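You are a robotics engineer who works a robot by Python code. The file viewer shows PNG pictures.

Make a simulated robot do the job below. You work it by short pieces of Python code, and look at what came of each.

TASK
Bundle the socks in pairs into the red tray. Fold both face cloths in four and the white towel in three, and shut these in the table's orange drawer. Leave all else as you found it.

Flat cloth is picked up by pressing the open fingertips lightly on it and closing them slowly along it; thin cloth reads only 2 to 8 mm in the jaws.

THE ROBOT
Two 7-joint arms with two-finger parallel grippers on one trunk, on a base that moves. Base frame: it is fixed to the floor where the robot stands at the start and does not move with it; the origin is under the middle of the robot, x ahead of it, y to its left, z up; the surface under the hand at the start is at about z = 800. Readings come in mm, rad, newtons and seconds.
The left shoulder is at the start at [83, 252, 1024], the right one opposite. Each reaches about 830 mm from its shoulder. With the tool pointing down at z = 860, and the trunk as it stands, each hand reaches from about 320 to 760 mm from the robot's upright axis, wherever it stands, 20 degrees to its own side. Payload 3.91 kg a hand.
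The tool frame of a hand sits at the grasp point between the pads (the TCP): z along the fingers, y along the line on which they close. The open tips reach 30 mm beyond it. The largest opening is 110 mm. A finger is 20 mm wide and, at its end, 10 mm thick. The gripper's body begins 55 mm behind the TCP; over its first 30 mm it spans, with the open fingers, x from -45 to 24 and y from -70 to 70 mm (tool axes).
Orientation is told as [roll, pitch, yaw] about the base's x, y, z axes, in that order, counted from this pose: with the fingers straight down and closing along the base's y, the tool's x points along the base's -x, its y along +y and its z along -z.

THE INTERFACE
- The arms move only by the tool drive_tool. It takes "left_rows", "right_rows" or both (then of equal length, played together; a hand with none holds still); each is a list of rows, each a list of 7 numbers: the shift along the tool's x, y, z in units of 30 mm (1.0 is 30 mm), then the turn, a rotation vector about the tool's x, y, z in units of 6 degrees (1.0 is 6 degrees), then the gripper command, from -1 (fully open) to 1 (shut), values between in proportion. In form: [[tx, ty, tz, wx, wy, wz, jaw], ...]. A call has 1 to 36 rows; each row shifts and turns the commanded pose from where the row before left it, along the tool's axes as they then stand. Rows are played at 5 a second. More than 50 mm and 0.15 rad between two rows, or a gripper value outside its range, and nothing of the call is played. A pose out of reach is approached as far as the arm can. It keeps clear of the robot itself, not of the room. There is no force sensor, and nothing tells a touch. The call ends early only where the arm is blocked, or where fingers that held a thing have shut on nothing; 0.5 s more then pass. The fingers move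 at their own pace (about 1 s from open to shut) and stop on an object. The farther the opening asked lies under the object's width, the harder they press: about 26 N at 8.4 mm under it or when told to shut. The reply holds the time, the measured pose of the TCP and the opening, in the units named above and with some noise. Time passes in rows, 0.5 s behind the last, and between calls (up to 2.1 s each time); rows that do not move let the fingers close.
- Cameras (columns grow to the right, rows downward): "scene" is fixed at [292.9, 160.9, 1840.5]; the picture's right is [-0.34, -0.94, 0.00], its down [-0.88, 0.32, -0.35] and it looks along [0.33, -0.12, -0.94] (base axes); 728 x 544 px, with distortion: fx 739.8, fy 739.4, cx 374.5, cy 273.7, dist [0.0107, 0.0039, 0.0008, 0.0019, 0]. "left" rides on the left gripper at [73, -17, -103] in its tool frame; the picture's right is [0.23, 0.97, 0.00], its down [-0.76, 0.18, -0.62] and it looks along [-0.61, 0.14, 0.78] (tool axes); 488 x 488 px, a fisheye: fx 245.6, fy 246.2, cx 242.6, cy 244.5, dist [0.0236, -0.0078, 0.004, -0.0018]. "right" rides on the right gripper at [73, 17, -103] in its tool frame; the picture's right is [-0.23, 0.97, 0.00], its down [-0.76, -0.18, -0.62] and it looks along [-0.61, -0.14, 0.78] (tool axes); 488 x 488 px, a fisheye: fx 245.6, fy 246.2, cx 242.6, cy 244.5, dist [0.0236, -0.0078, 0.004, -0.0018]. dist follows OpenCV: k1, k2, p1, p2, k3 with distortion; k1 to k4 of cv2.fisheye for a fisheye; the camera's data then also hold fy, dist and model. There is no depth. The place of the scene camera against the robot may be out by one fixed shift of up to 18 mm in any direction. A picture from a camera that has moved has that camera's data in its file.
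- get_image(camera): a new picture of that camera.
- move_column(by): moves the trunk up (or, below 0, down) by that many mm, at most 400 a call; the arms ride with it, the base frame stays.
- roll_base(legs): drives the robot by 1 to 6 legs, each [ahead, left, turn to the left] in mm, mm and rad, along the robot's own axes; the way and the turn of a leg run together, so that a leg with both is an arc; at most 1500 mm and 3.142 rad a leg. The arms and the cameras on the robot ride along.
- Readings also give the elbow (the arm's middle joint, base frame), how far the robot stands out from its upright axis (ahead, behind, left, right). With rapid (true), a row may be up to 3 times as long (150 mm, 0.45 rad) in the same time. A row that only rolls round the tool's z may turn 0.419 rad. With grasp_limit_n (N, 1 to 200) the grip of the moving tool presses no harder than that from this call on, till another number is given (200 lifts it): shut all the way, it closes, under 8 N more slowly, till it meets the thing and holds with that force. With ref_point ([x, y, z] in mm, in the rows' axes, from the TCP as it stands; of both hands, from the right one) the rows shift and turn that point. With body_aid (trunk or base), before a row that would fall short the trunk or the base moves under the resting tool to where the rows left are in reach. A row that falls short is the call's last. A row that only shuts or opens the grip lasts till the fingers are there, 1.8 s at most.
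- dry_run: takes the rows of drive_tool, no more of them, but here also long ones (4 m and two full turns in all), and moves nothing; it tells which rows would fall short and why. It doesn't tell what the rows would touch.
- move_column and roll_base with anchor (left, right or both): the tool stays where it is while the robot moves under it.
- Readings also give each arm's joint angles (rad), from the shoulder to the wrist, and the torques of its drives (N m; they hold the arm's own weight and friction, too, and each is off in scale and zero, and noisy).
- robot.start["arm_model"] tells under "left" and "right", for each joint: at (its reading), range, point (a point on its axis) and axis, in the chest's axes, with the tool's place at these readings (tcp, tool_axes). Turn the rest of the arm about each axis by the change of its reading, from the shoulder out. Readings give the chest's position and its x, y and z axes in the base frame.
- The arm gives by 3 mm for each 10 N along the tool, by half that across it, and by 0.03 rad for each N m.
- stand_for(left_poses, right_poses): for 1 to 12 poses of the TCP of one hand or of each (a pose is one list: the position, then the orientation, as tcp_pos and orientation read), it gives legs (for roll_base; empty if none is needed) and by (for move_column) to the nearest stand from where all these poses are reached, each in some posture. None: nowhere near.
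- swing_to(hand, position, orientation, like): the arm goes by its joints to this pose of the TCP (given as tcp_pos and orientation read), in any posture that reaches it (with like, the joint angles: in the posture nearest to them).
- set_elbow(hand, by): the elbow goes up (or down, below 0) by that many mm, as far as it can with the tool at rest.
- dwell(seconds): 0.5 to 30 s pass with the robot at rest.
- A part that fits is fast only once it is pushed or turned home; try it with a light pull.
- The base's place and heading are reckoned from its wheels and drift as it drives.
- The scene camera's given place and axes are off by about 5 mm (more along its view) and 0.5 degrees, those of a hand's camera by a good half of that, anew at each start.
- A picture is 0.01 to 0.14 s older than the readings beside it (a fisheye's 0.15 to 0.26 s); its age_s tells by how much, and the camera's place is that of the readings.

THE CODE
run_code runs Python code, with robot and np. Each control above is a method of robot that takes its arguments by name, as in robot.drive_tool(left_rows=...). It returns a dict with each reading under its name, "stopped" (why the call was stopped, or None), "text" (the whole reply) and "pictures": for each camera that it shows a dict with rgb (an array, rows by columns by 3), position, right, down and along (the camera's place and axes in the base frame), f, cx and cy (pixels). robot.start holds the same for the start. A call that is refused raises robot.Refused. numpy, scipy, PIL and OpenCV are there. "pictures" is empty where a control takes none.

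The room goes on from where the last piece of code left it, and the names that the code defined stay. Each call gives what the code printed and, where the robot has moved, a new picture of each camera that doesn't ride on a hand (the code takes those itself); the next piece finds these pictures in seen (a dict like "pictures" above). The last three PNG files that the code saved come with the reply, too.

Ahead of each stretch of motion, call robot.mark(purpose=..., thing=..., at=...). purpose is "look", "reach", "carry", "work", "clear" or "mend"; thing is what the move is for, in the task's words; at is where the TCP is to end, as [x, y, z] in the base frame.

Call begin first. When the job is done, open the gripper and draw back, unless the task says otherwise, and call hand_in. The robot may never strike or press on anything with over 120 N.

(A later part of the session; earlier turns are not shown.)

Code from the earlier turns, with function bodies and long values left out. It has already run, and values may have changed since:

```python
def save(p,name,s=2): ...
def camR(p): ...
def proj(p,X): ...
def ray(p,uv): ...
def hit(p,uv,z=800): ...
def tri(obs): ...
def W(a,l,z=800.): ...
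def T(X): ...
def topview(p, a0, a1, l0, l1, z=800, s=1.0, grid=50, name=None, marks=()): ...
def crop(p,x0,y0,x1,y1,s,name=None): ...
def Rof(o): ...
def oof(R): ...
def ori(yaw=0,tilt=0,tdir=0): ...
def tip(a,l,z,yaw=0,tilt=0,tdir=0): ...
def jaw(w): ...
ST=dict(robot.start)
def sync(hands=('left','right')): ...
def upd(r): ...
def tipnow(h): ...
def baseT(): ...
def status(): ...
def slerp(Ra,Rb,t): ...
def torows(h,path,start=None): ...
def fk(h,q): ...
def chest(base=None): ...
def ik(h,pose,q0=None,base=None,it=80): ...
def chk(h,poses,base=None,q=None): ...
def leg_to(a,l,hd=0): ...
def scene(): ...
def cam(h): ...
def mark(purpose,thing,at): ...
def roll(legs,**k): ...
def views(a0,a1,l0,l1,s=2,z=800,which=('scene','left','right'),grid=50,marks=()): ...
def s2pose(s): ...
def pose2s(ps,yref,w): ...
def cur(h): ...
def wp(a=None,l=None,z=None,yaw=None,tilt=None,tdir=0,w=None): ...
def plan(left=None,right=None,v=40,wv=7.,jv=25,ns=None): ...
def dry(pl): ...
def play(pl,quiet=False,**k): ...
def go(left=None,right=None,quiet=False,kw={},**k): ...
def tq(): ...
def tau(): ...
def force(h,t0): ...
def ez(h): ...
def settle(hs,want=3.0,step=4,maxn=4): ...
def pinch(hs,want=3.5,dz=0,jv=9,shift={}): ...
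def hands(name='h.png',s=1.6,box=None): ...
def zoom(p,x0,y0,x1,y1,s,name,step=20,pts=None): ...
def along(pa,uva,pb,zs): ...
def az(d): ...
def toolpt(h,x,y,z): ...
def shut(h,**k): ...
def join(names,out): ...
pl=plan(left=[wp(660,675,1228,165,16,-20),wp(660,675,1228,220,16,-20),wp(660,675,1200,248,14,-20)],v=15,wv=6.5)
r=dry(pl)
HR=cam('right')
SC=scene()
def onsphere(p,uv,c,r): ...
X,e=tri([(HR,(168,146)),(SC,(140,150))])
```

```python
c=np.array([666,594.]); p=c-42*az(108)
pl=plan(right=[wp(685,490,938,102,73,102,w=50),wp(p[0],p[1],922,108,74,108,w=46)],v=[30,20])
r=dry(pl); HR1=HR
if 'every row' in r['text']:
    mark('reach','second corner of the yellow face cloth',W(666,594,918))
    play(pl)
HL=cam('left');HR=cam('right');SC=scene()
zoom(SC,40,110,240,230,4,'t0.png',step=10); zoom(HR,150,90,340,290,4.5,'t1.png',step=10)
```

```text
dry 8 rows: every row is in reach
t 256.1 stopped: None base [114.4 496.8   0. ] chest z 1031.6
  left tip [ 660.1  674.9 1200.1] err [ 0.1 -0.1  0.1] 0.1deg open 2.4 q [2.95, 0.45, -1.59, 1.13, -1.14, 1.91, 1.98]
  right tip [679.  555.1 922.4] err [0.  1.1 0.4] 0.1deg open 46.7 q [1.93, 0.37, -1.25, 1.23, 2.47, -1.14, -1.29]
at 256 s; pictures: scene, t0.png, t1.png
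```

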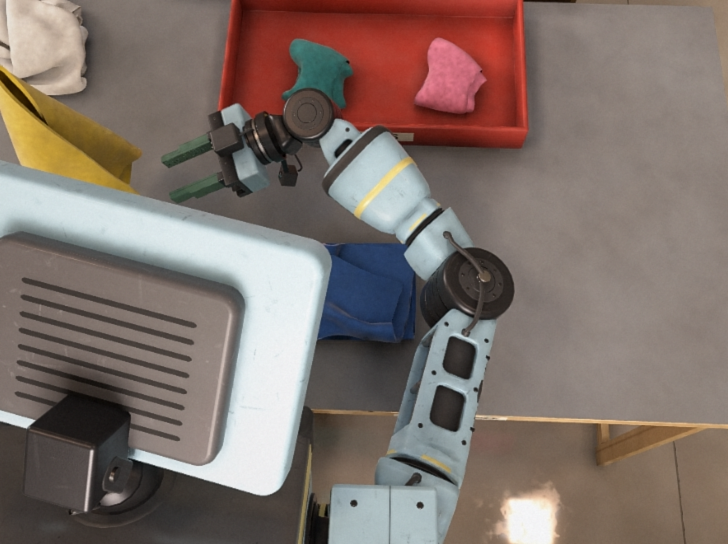

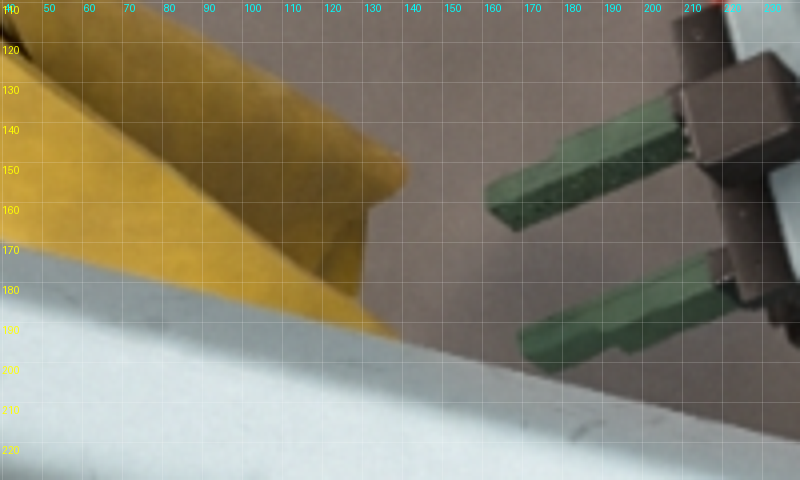

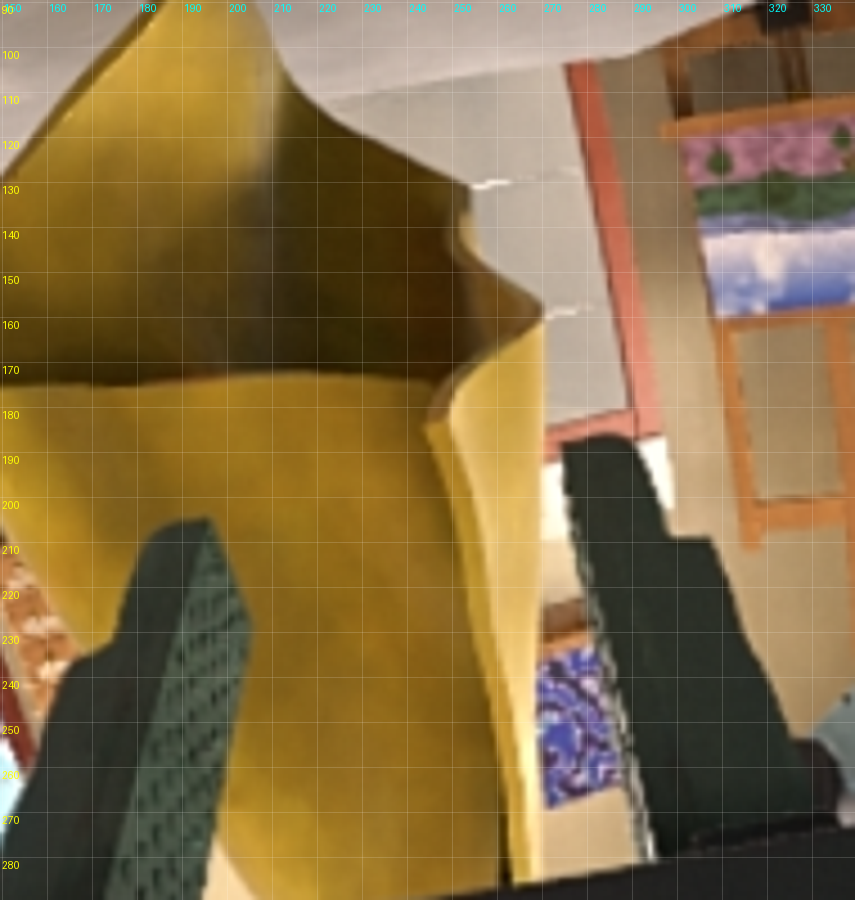

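```python
X,e=tri([(HR1,(226,151)),(HR,(246,184))]); print(T(X),e)
X,e=tri([(SC,(142,196)),(HR,(246,184))]); print(T(X),e)
w=ST['right_opening']
for sy,uv in ((-1,(168,167)),(1,(169,193))):
    print(proj(SC,toolpt('right',10 if sy<0 else -10,sy*w/2,30)),uv)
c=T(X); p=c[:2]+25*az(108)
print(p)
go(right=[wp(p[0],p[1],c[2]+3,108,74,108,w=38)],v=14)
HL=cam('left');HR=cam('right');SC=scene()
zoom(SC,40,110,240,230,4,'t0.png',step=10); zoom(HR,150,110,340,300,4,'t1.png',step=10)
```

```text
[666.1 584.8 913.3] [0.4, 0.4]
[661.3 592.8 912.7] [3.1, 3.1]
[169.1 168.6] (168, 167)
[167.7 191.8] (169, 193)
[653.5 616.5]
t 257.8 stopped: None base [114.4 496.8   0. ] chest z 1031.6
  left tip [ 660.1  674.9 1200.1] err [ 0.1 -0.1  0.1] 0.1deg open 2.4 q [2.95, 0.45, -1.59, 1.13, -1.14, 1.91, 1.98]
  right tip [653.2 617.5 915.3] err [-0.3  1.  -0.4] 0.2deg open 37.8 q [1.91, 0.27, -1.26, 1.28, 2.4, -1.01, -1.22]
at 258 s; pictures: scene, t0.png, t1.png
```

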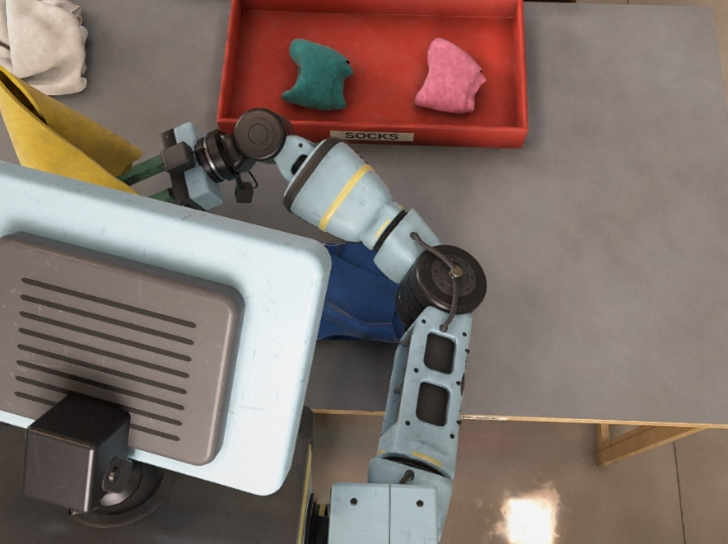

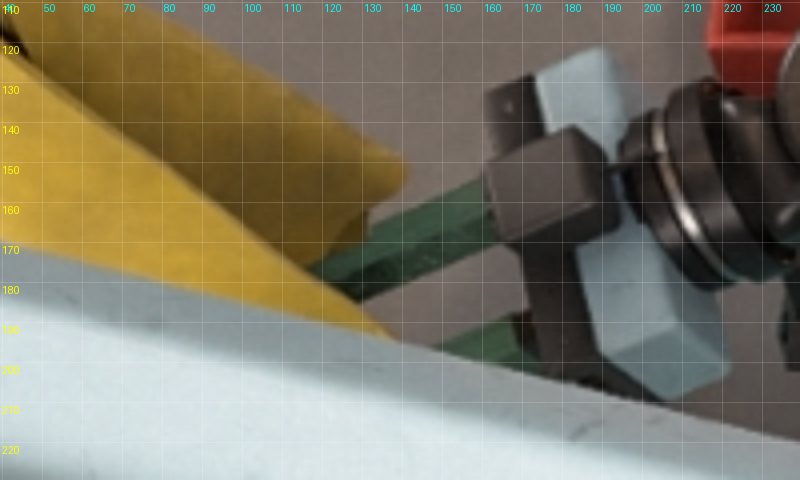

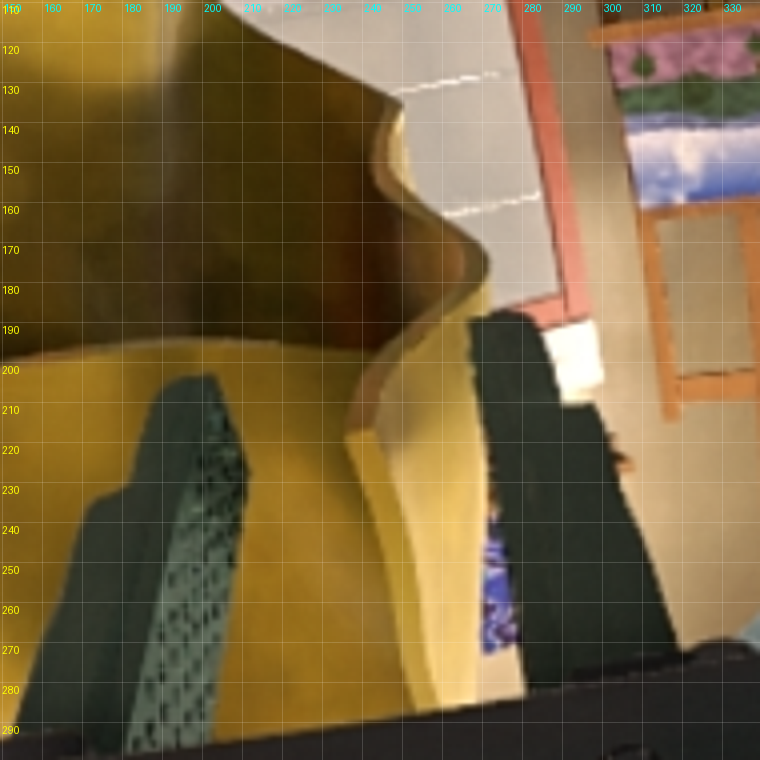

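```python
X,e=tri([(HR1,(226,151)),(HR,(239,218))]); Rr=Rof(ST['right_orientation']); print(T(X),e,Rr.T@(X-np.array(ST['right_tcp_pos'])))
shut('right',a=652,l=615,z=914)
HL,HR=hands(s=3,box=(120,120,380,330))
print(np.linalg.norm(tipnow('left')-tipnow('right')))
```

```text
[664.3 580.7 912.5] [2.0, 2.0] [13.3  0.9 -6.1]
t 259.5 stopped: None base [114.4 496.8   0. ] chest z 1031.6
  left tip [ 660.2  674.9 1200. ] err [ 0.2 -0.1 -0. ] 0.1deg open 2.4 q [2.95, 0.45, -1.59, 1.13, -1.14, 1.91, 1.98]
  right tip [652.3 615.8 914.2] err [0.3 0.8 0.2] 0.2deg open 3.0 q [1.9, 0.28, -1.26, 1.29, 2.4, -1.01, -1.22]
291.9082917746482
at 260 s; pictures: scene, h.png
```

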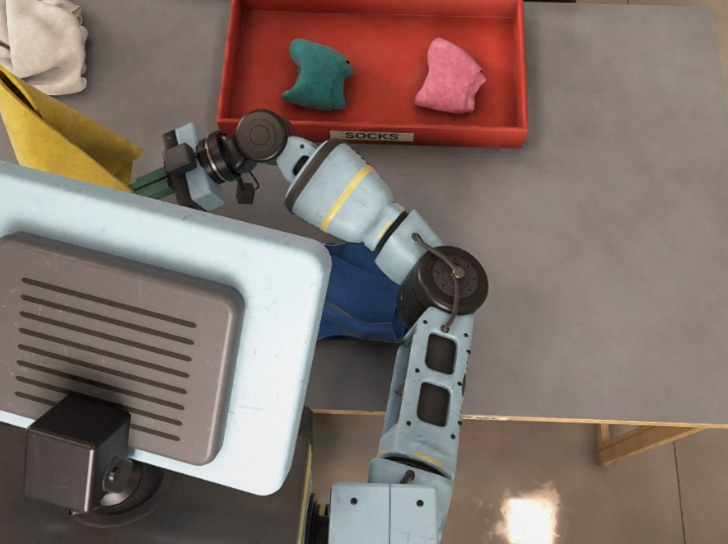

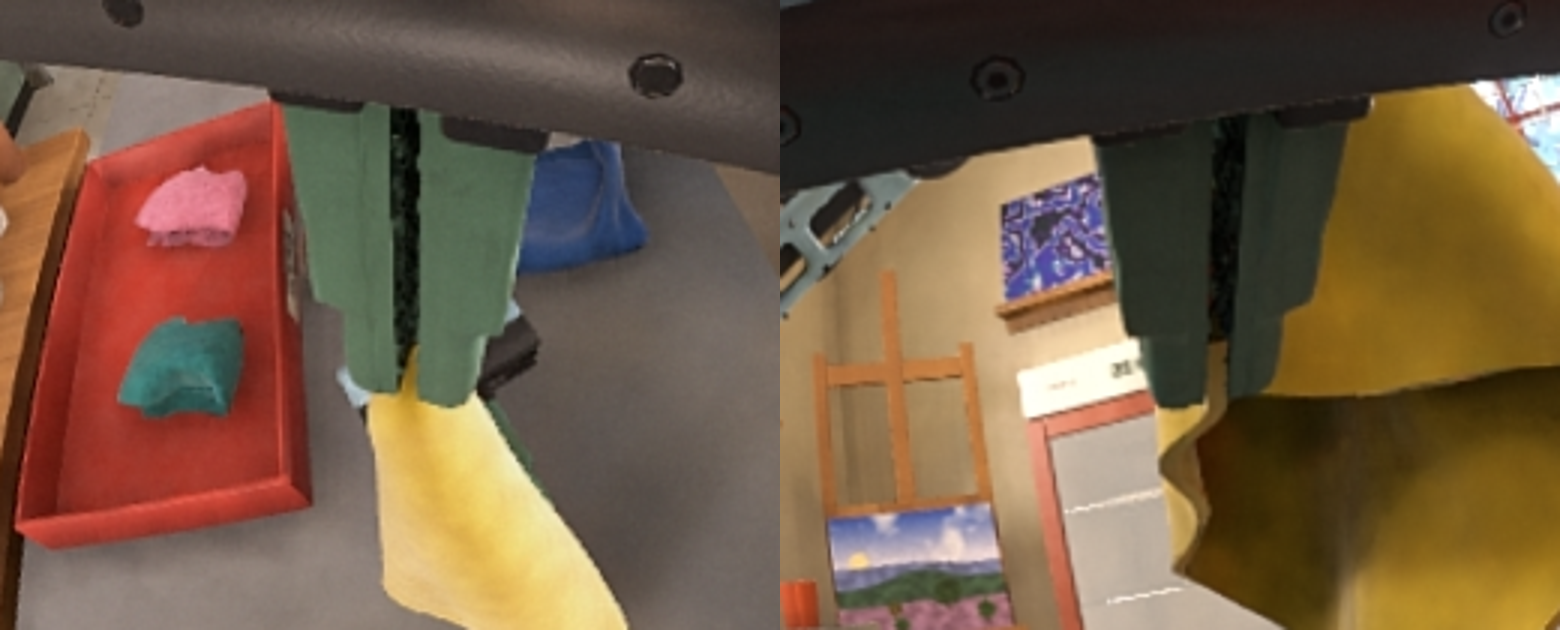

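```python
pl=plan(left=[wp(675,680,1190,250,16,-20),wp(710,683,1150,255,20,-25),wp(735,684,1122,258,22,-25)],
        right=[wp(668,510,975,102,56,95),wp(705,425,1055,94,30,60),wp(735,404,1113,90,22,15)],v=26,wv=6)
r=dry(pl)
d=[np.linalg.norm(a[:3]-b[:3]) for a,b in zip(pl['left']['ss'],pl['right']['ss'])]; print(np.round(d))
if 'every row' in r['text'] and max(d)<292:
    mark('work','spread the yellow face cloth',pl['right']['path'][-1][0])
    play(pl); tq()
    HL,HR=hands()
```

```text
dry 14 rows: every row is in reach
[286. 280. 277. 275. 274. 273. 273. 273. 274. 275. 275. 275. 277. 280.]
t 263.0 stopped: None base [114.3 496.8   0. ] chest z 1031.9
  left tip [ 735.3  683.6 1121.7] err [ 0.2 -0.3 -0.3] 0.4deg open 2.4 q [2.76, 0.54, -1.56, 1.25, -1.3, 1.64, 2.12]
  right tip [ 733.9  405.1 1114.3] err [-1.1  1.1  1.3] 0.2deg open 3.0 q [2.74, 0.33, -1.54, 1.2, 1.77, -1.64, -0.66]
  left torque [15.71, 1.18, 5.27, -4.21, -0.48, 0.02, -0.02]
  right torque [17.72, 0.92, 6.39, -3.65, -0.59, 0.03, 0.01]
at 263 s; pictures: scene, h.png
```

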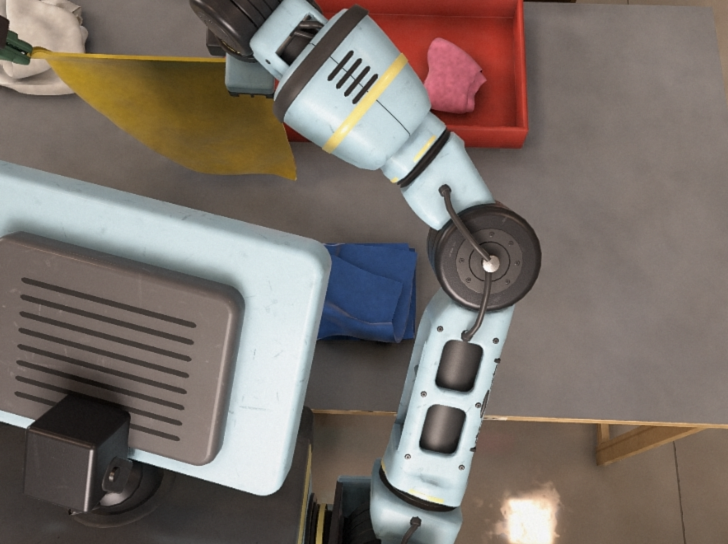

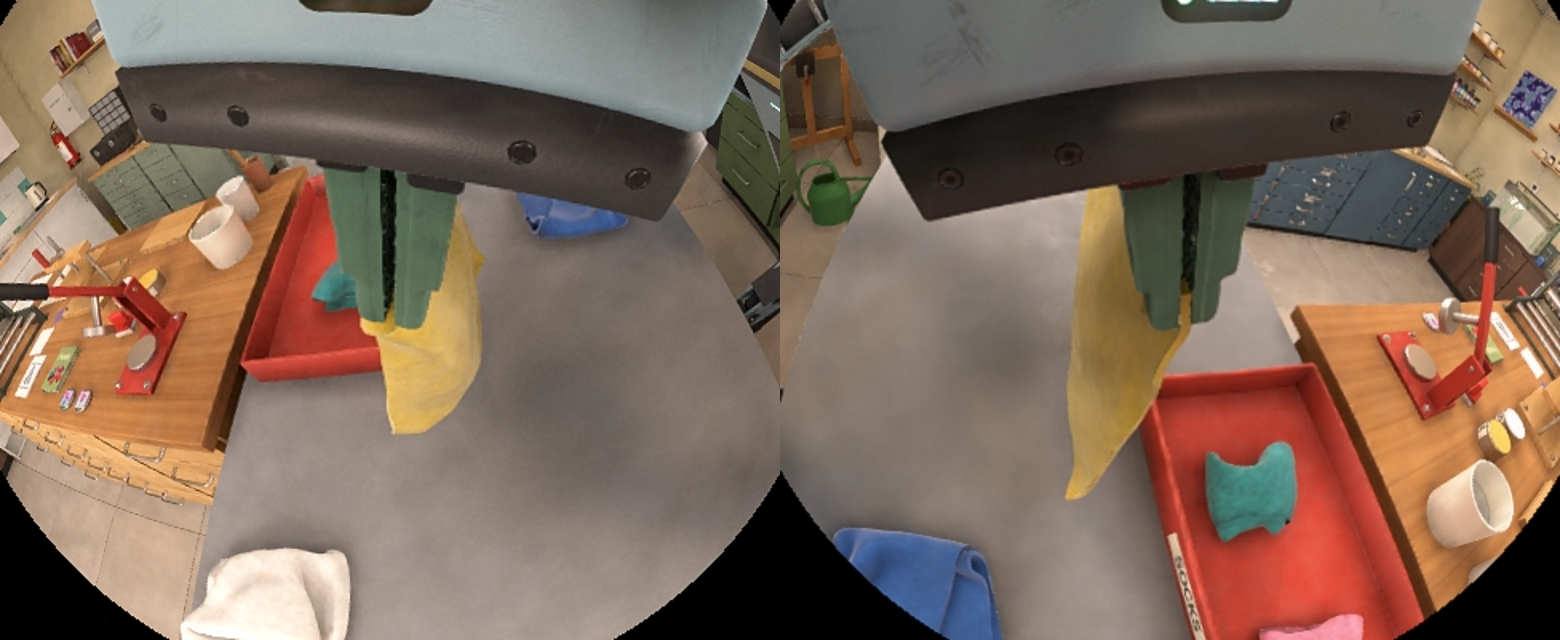

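```python
pl=plan(left=[wp(660,684,1075,260,14,-30),wp(545,684,985,260,6,-90),wp(405,684,885,255,20,-165)],
        right=[wp(662,404,1050,90,12,15),wp(553,405,962,90,3,150),wp(420,405,868,90,20,180)],v=[20,24,24],wv=6)
r=dry(pl)
if 'every row' in r['text']:
    mark('work','lay the yellow face cloth on the table',pl['right']['path'][-1][0])
    play(pl); tq()
    HL,HR=hands(); SC=scene()
    topview(HL,380,760,540,760,z=806,s=2.2,name='t0.png',grid=25,marks=[tipnow('left')])
    topview(HR,380,760,340,560,z=797,s=2.2,name='t1.png',grid=25,marks=[tipnow('right')])
    topview(SC,380,760,340,620,z=803,s=2.2,name='t2.png',grid=25); join(['t0.png','t1.png','t2.png'],'t0.png')
```

```text
dry 18 rows: every row is in reach
t 269.6 stopped: None base [114.4 496.8   0. ] chest z 1031.7
  left tip [404.8 684.1 884.8] err [-0.4  0.2 -0.2] 0.4deg open 2.4 q [2.53, 0.95, -1.68, 2.39, -0.96, 1.5, 2.71]
  right tip [419.5 405.6 868.5] err [-0.7  0.5  0.5] 0.3deg open 3.0 q [2.43, 0.55, -1.64, 2.22, 2.13, -1.47, 0.05]
  left torque [9.37, -0.1, 4.86, -3.63, 0.29, 0.59, -0.1]
  right torque [14.25, -0.96, 6.72, -1.95, 0.53, -0.45, -0.05]
at 270 s; pictures: scene, h.png, t0.png
```

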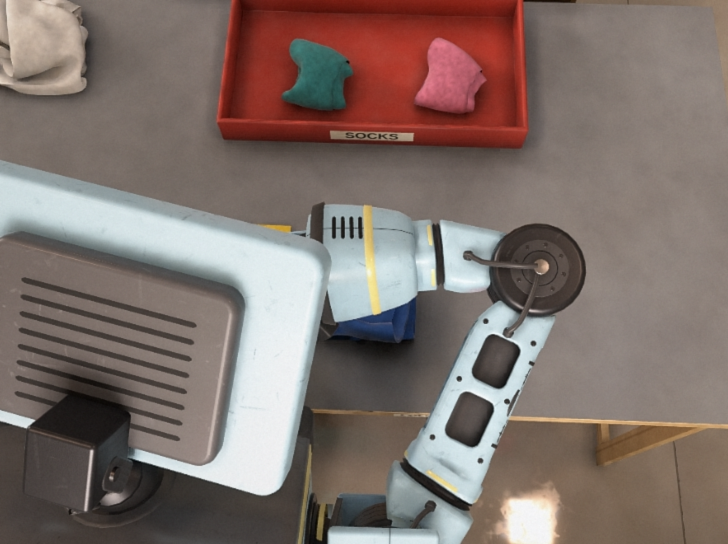

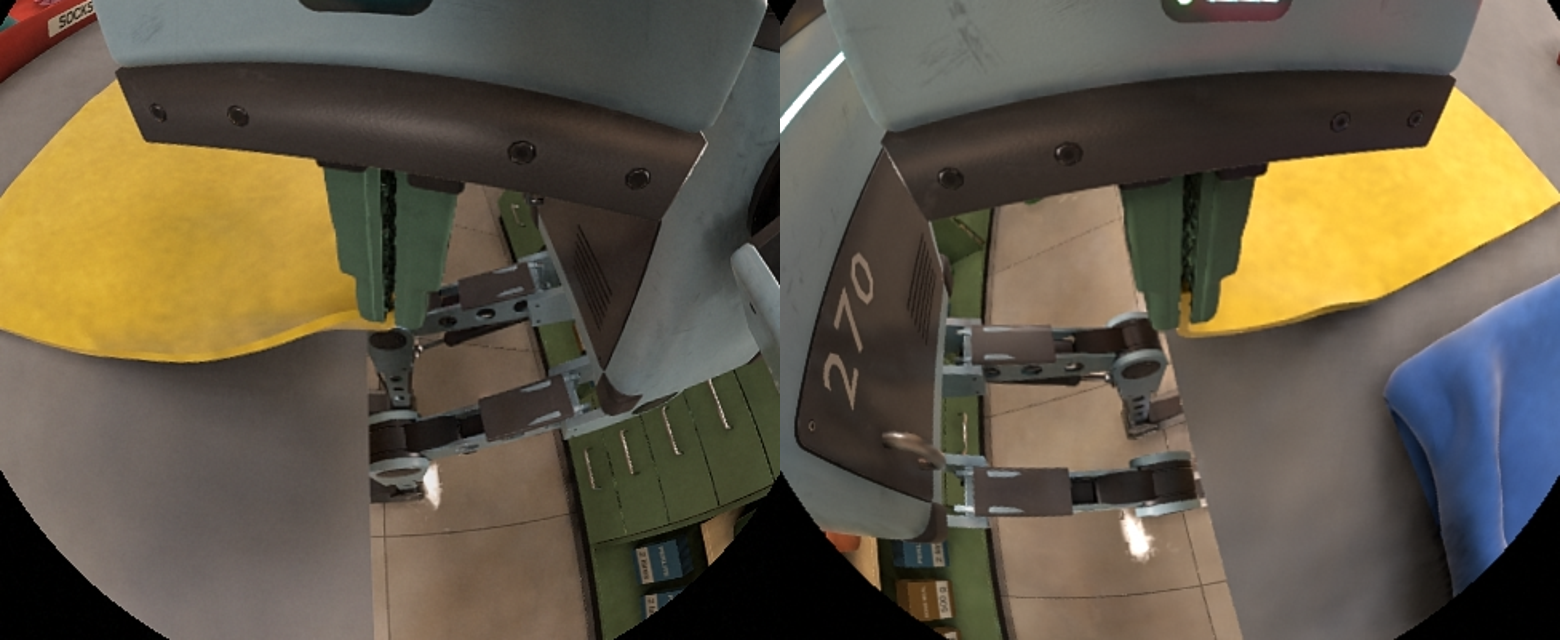

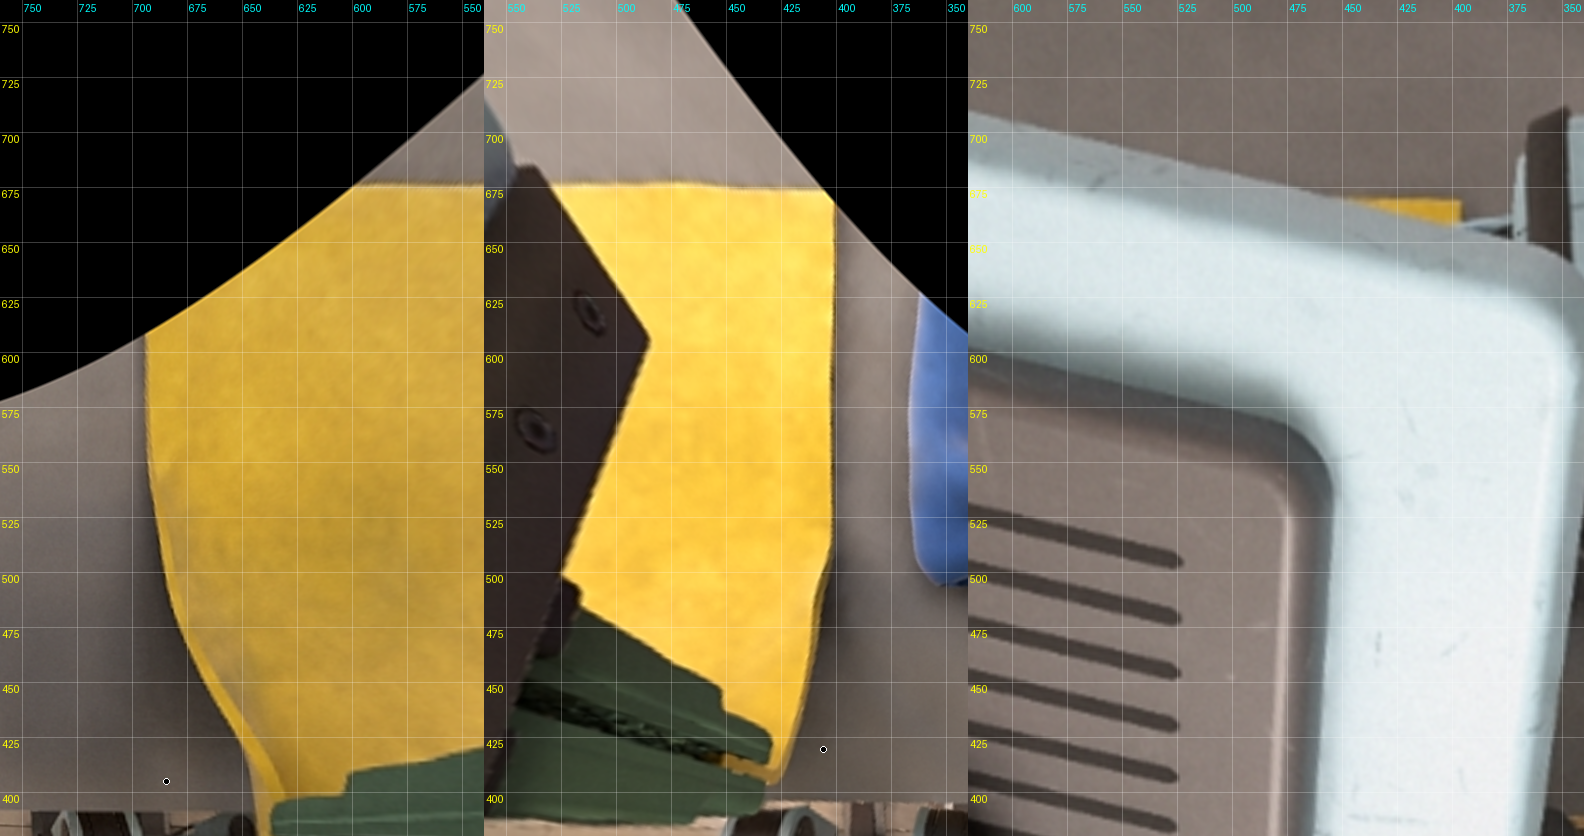

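```python
pl=plan(left=[wp(460,686,925,258,16,-165),wp(535,688,938,262,18,-170),wp(612,689,890,265,26,-175),wp(650,689,820,265,32,-175)],
        right=[wp(465,407,905,90,17,180),wp(535,409,915,90,19,180),wp(607,410,872,90,27,180),wp(640,410,811,90,32,180)],v=22,wv=5)
r=dry(pl)
if 'every row' in r['text']:
    mark('work','fold the yellow face cloth in half',pl['right']['path'][-1][0])
    play(pl)
    HL,HR=hands()
    topview(HL,500,720,590,750,z=806,s=4,name='t0.png',grid=25,marks=[tipnow('left')])
    topview(HR,500,720,350,510,z=797,s=4,name='t1.png',grid=25,marks=[tipnow('right')]); join(['t0.png','t1.png'],'t0.png')
```

```text
dry 15 rows: every row is in reach
t 273.4 stopped: None base [114.4 496.8   0. ] chest z 1032.9
  left tip [651.3 689.8 824.2] err [1.4 0.9 4.2] 0.3deg open 2.7 q [2.27, 0.44, -1.79, 1.13, -1.02, 1.85, 2.18]
  right tip [639.7 410.7 812.1] err [-0.4  0.7  1.2] 0.2deg open 3.0 q [2.2, 0.22, -1.71, 1.07, 2.08, -1.84, -0.69]
at 273 s; pictures: scene, h.png, t0.png
```

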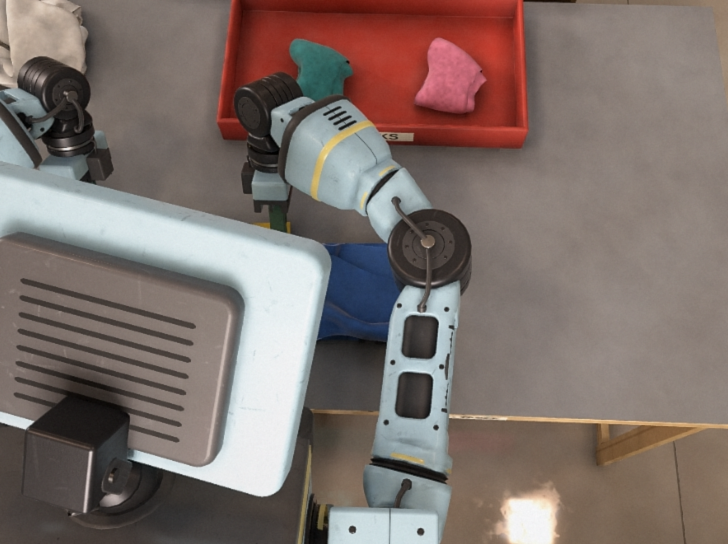

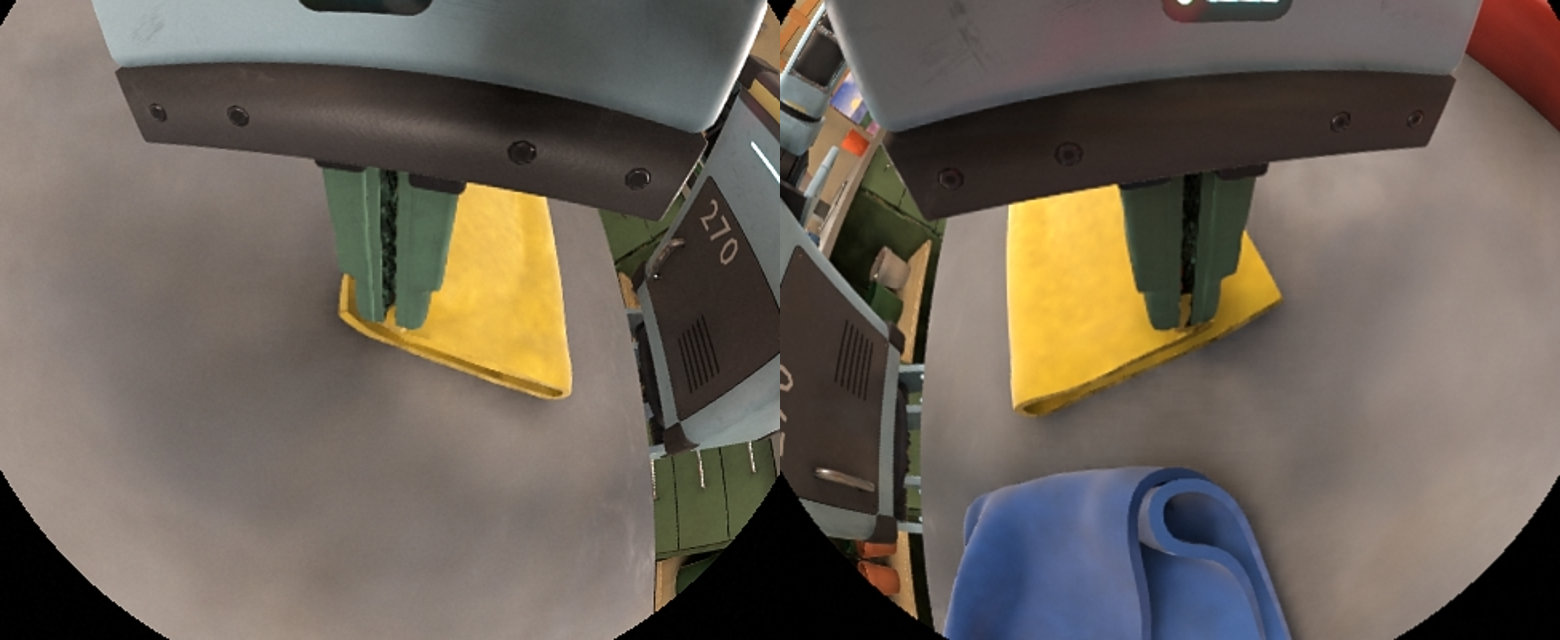

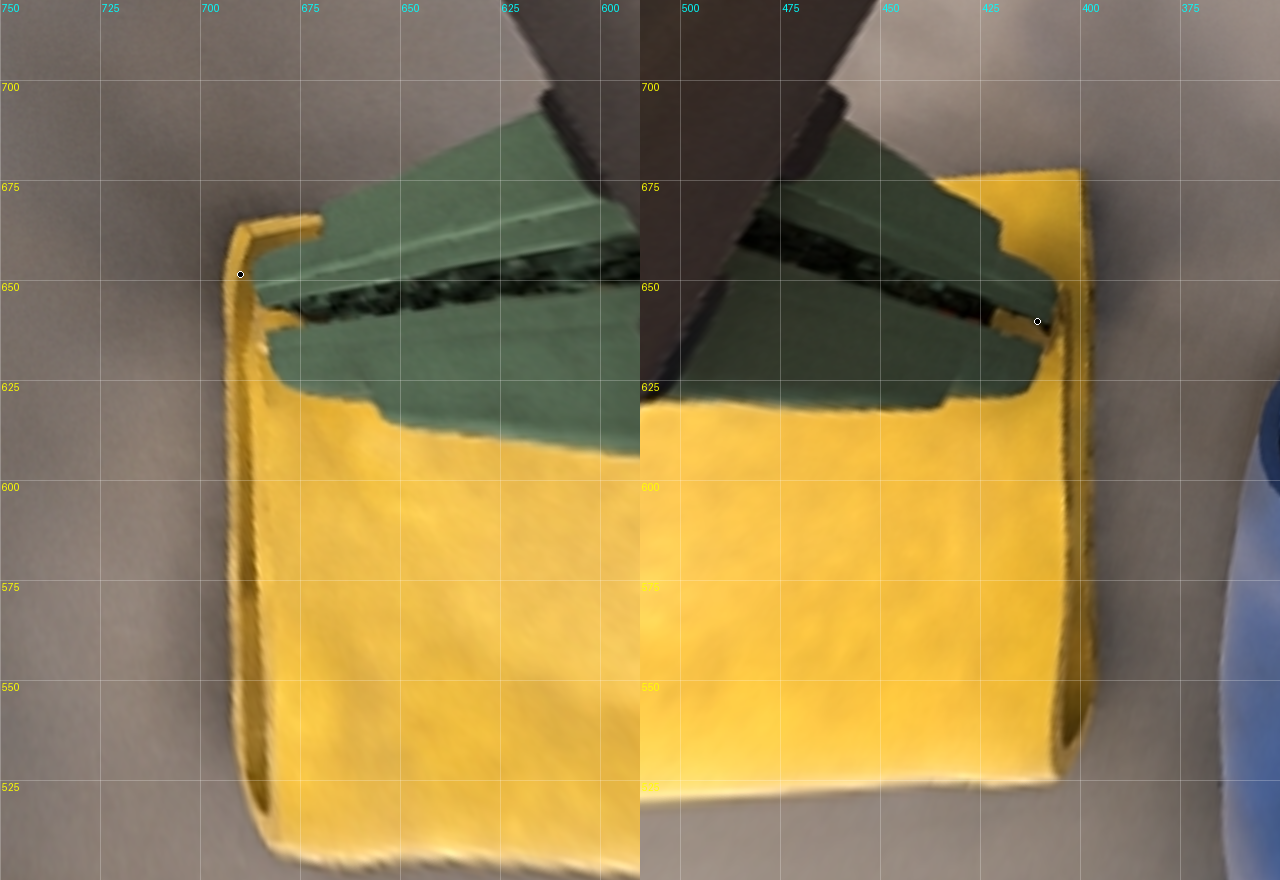

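```python
a=crop(HL,110,130,300,250,5).rotate(180); b_=crop(HR,150,120,360,260,4.3).rotate(180)
a.save('t0.png'); b_.save('t1.png'); join(['t0.png','t1.png'],'t0.png')
```

```text
at 273 s; pictures: t0.png
```

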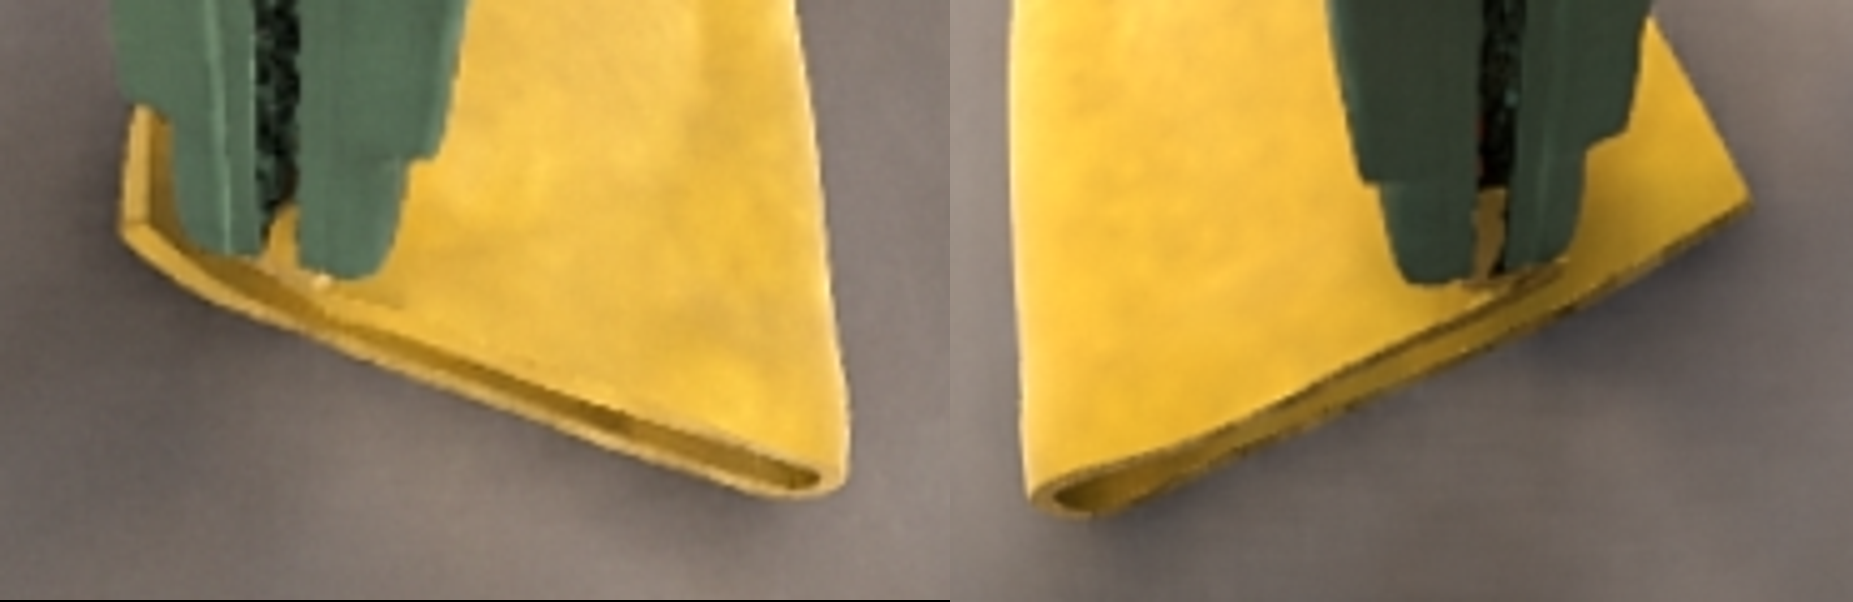

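```python
pl=plan(left=[wp(652,689,829,w=22),wp(664,700,870,258,28,-175,w=34),wp(700,880,985,215,0,w=40)],
   right=[wp(642,410,817,w=22),wp(655,412,865,82,24,180,w=34),wp(600,655,890,0,0,w=40)],v=[7,22,38],jv=12,wv=8)
dry(pl)
pl2=plan(right=[wp(642,410,817,w=22),wp(655,412,865,82,24,180,w=34),wp(600,655,890,0,0,w=40),wp(585,678,800,0,4,-90)],v=[7,22,38,30],jv=12,wv=8)
dry(pl2);
```

```text
dry 17 rows: right hand would fall short: row 16 (row 16: the arm would meet the robot's body; short by 20.0 mm and 0.105 rad; no clear posture reaches the last pose from here; it does with the base 71.0 mm ahead and 71.0 to the left; it does with the tool turned by [0.244, 0.105, 0.0] rad about the base axes; with body_aid the robot looks for a place from which the rows are in reach)
dry 24 rows: right hand would fall short: row 19, 20, 21, 22, 23, 24 (row 19: the arm would meet the robot's body; short by 14.0 mm and 0.035 rad; no clear posture reaches the last pose from here; it does with the base 71.0 mm ahead and 71.0 to the left; it does with the tool turned by [0.244, -0.105, 0.0] rad about the base axes; with body_aid the robot looks for a place from which the rows are in reach)
at 273 s; pictures: scene
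```

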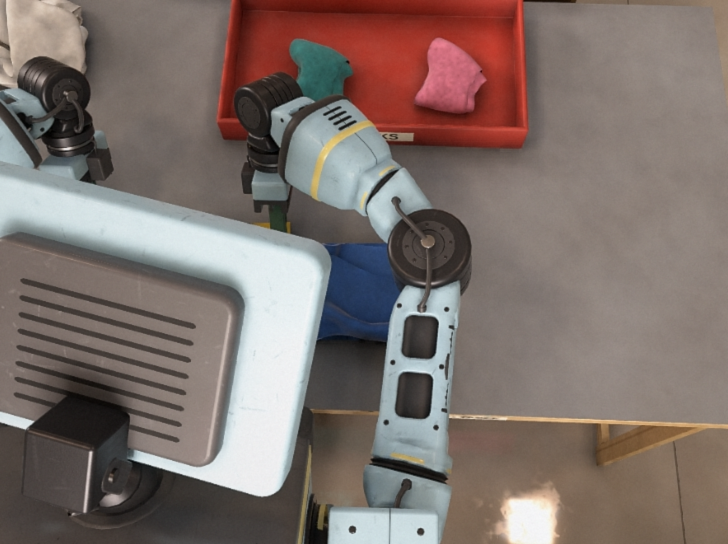

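```python
pl=plan(left=[wp(652,689,829,w=22),wp(664,700,870,258,28,-175,w=34),wp(740,690,1000,190,0,w=40)],
   right=[wp(642,410,817,w=22),wp(655,412,865,82,24,180,w=34),wp(580,450,925,0,0,w=40)],v=[7,22,38],jv=12,wv=8)
r=dry(pl)
if 'every row' in r['text']:
    mark('reach','left end of the yellow face cloth',W(590,680,830))
    play(pl,quiet=True)
    roll([leg_to(150,680)])
    HL,HR=hands()
    topview(HR,470,720,370,760,z=800,s=3,name='t0.png',grid=25,marks=[tipnow('right')])
```

```text
dry 17 rows: every row is in reach
t 279.5 stopped: None base [149.4 680.8   0. ] chest z 1031.7
  left tip [ 774.6  876.8 1000.1] err [0. 0. 0.] 0.0deg open 38.3 q [2.57, 0.41, -1.66, 1.07, -1.28, 1.8, 0.86]
  right tip [614.1 636.6 926.5] err [0. 0. 0.] 0.0deg open 41.0 q [2.66, 0.36, -1.77, 1.77, 2.01, -1.47, 1.35]
at 279 s; pictures: scene, h.png, t0.png
```

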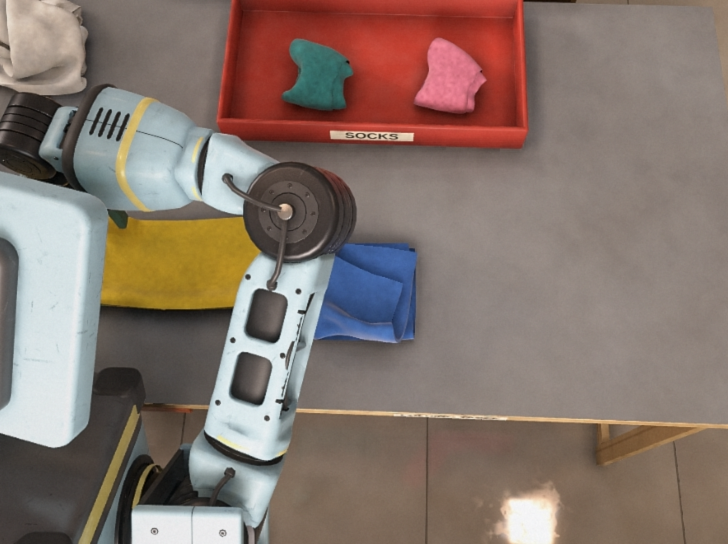

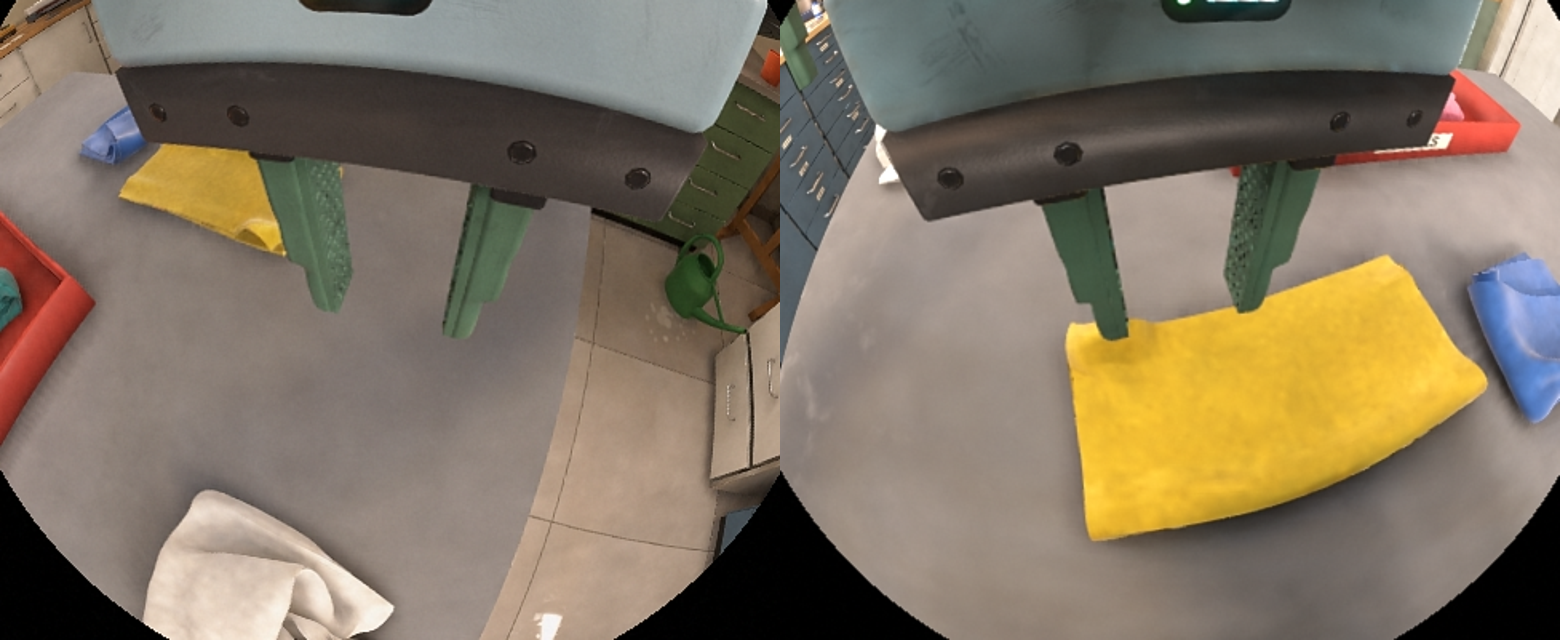

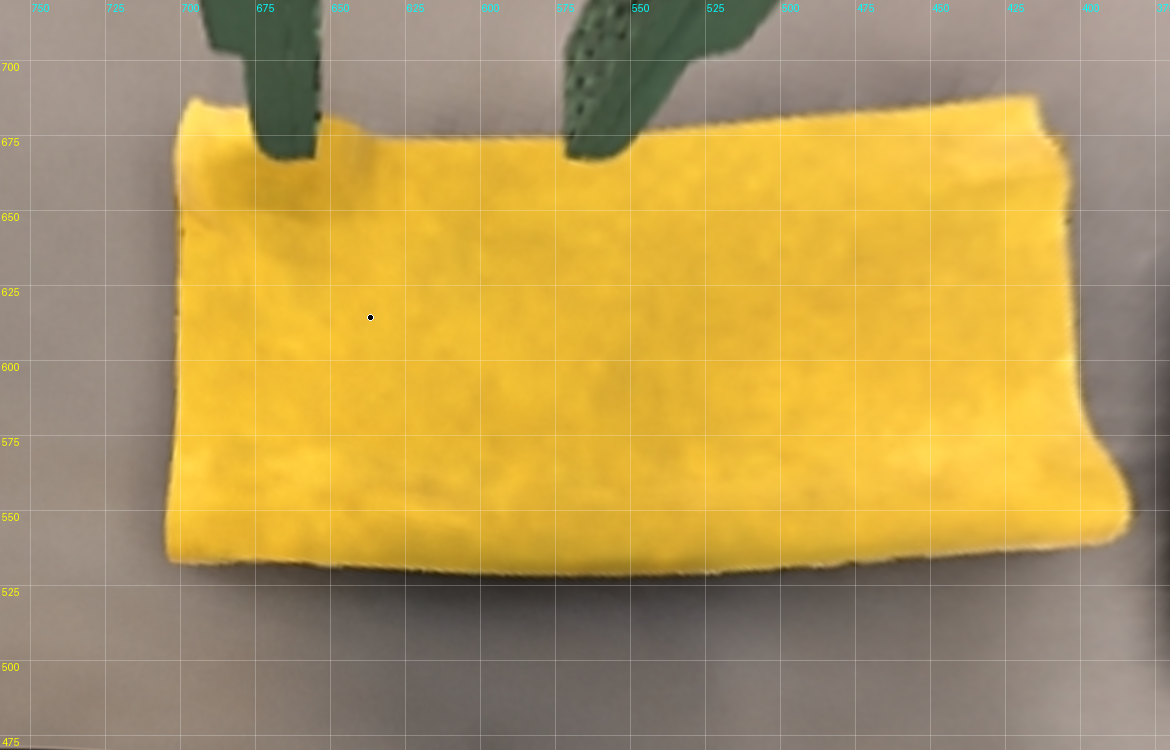

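```python
a=crop(HL,290,220,430,330,7).rotate(180); b_=crop(HR,240,140,330,220,9).rotate(180)
a.save('t0.png'); b_.save('t1.png'); join(['t0.png','t1.png'],'t0.png')
```

```text
at 279 s; pictures: t0.png
```

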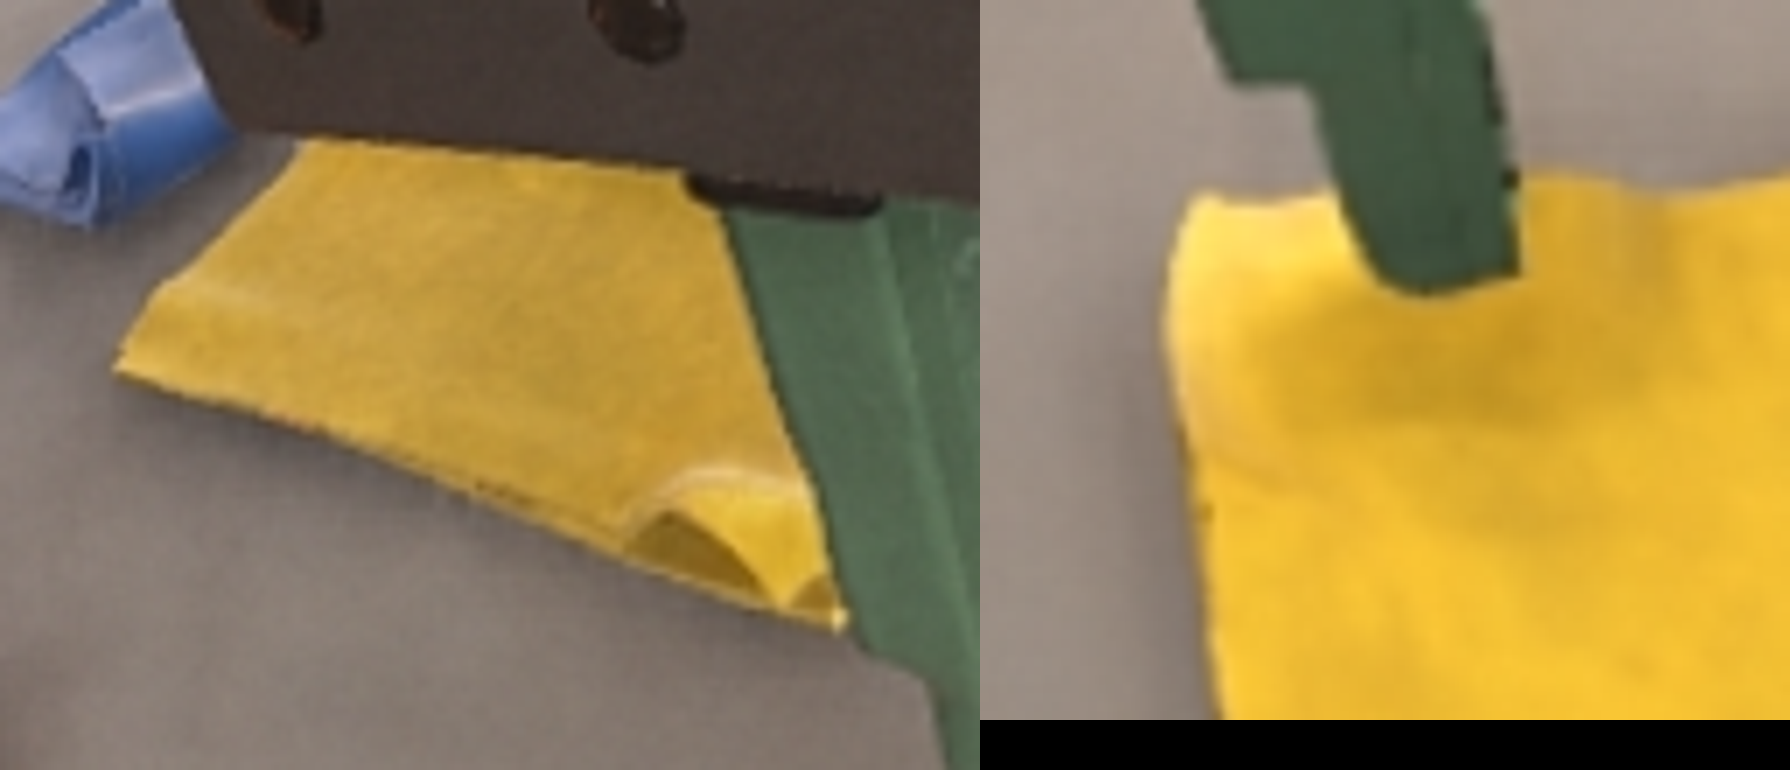

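```python
go(right=[wp(598,686,830,0,6,-90,w=44),wp(z=797)],v=[28,12],quiet=True)
settle(['right'])
pinch(['right'],dz=0,jv=8,shift={'right':(0,-15)})
HL,HR=hands('h0.png')
if ST['right_opening']>7:
    pl=plan(right=[wp(599,650,855,0,0,90),wp(602,568,908,0,18,90),wp(604,484,880,0,38,90)],v=22,wv=6)
    r=dry(pl)
    if 'every row' in r['text']:
        mark('work','fold the yellow face cloth in four',W(605,410,840))
        play(pl)
        HL,HR=hands(); SC=scene()
        topview(HR,480,730,360,650,z=800,s=2.5,name='t0.png',grid=25,marks=[tipnow('right')])
        topview(SC,480,730,360,600,z=805,s=2.5,name='t1.png',grid=25); join(['t0.png','t1.png'],'t0.png')
```

```text
contact {'right': (np.float64(800.3), np.float64(3.3))}
t 282.8 stopped: None base [148.7 678.2   0. ] chest z 1032.4
  left tip [ 774.5  875.1 1000.5] err [-0.1 -1.7  0.4] 0.1deg open 38.3 q [2.57, 0.41, -1.66, 1.07, -1.28, 1.8, 0.86]
  right tip [598.9 672.1 801.8] err [0.8 1.  5. ] 0.2deg open 11.3 q [2.5, 0.16, -1.93, 1.77, 1.83, -1.33, 1.52]
dry 13 rows: every row is in reach
t 285.8 stopped: None base [148.7 678.1   0. ] chest z 1032.7
  left tip [ 774.9  875.  1000.2] err [ 0.3 -1.8  0.1] 0.1deg open 38.3 q [2.57, 0.41, -1.66, 1.08, -1.28, 1.8, 0.86]
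  right tip [604.1 482.2 879. ] err [ 0.1 -1.8 -0.9] 0.2deg open 6.8 q [2.37, 1.19, -1.7, 2.06, 2.12, -1.09, 0.76]
at 286 s; pictures: scene, h0.png, h.png, t0.png
```

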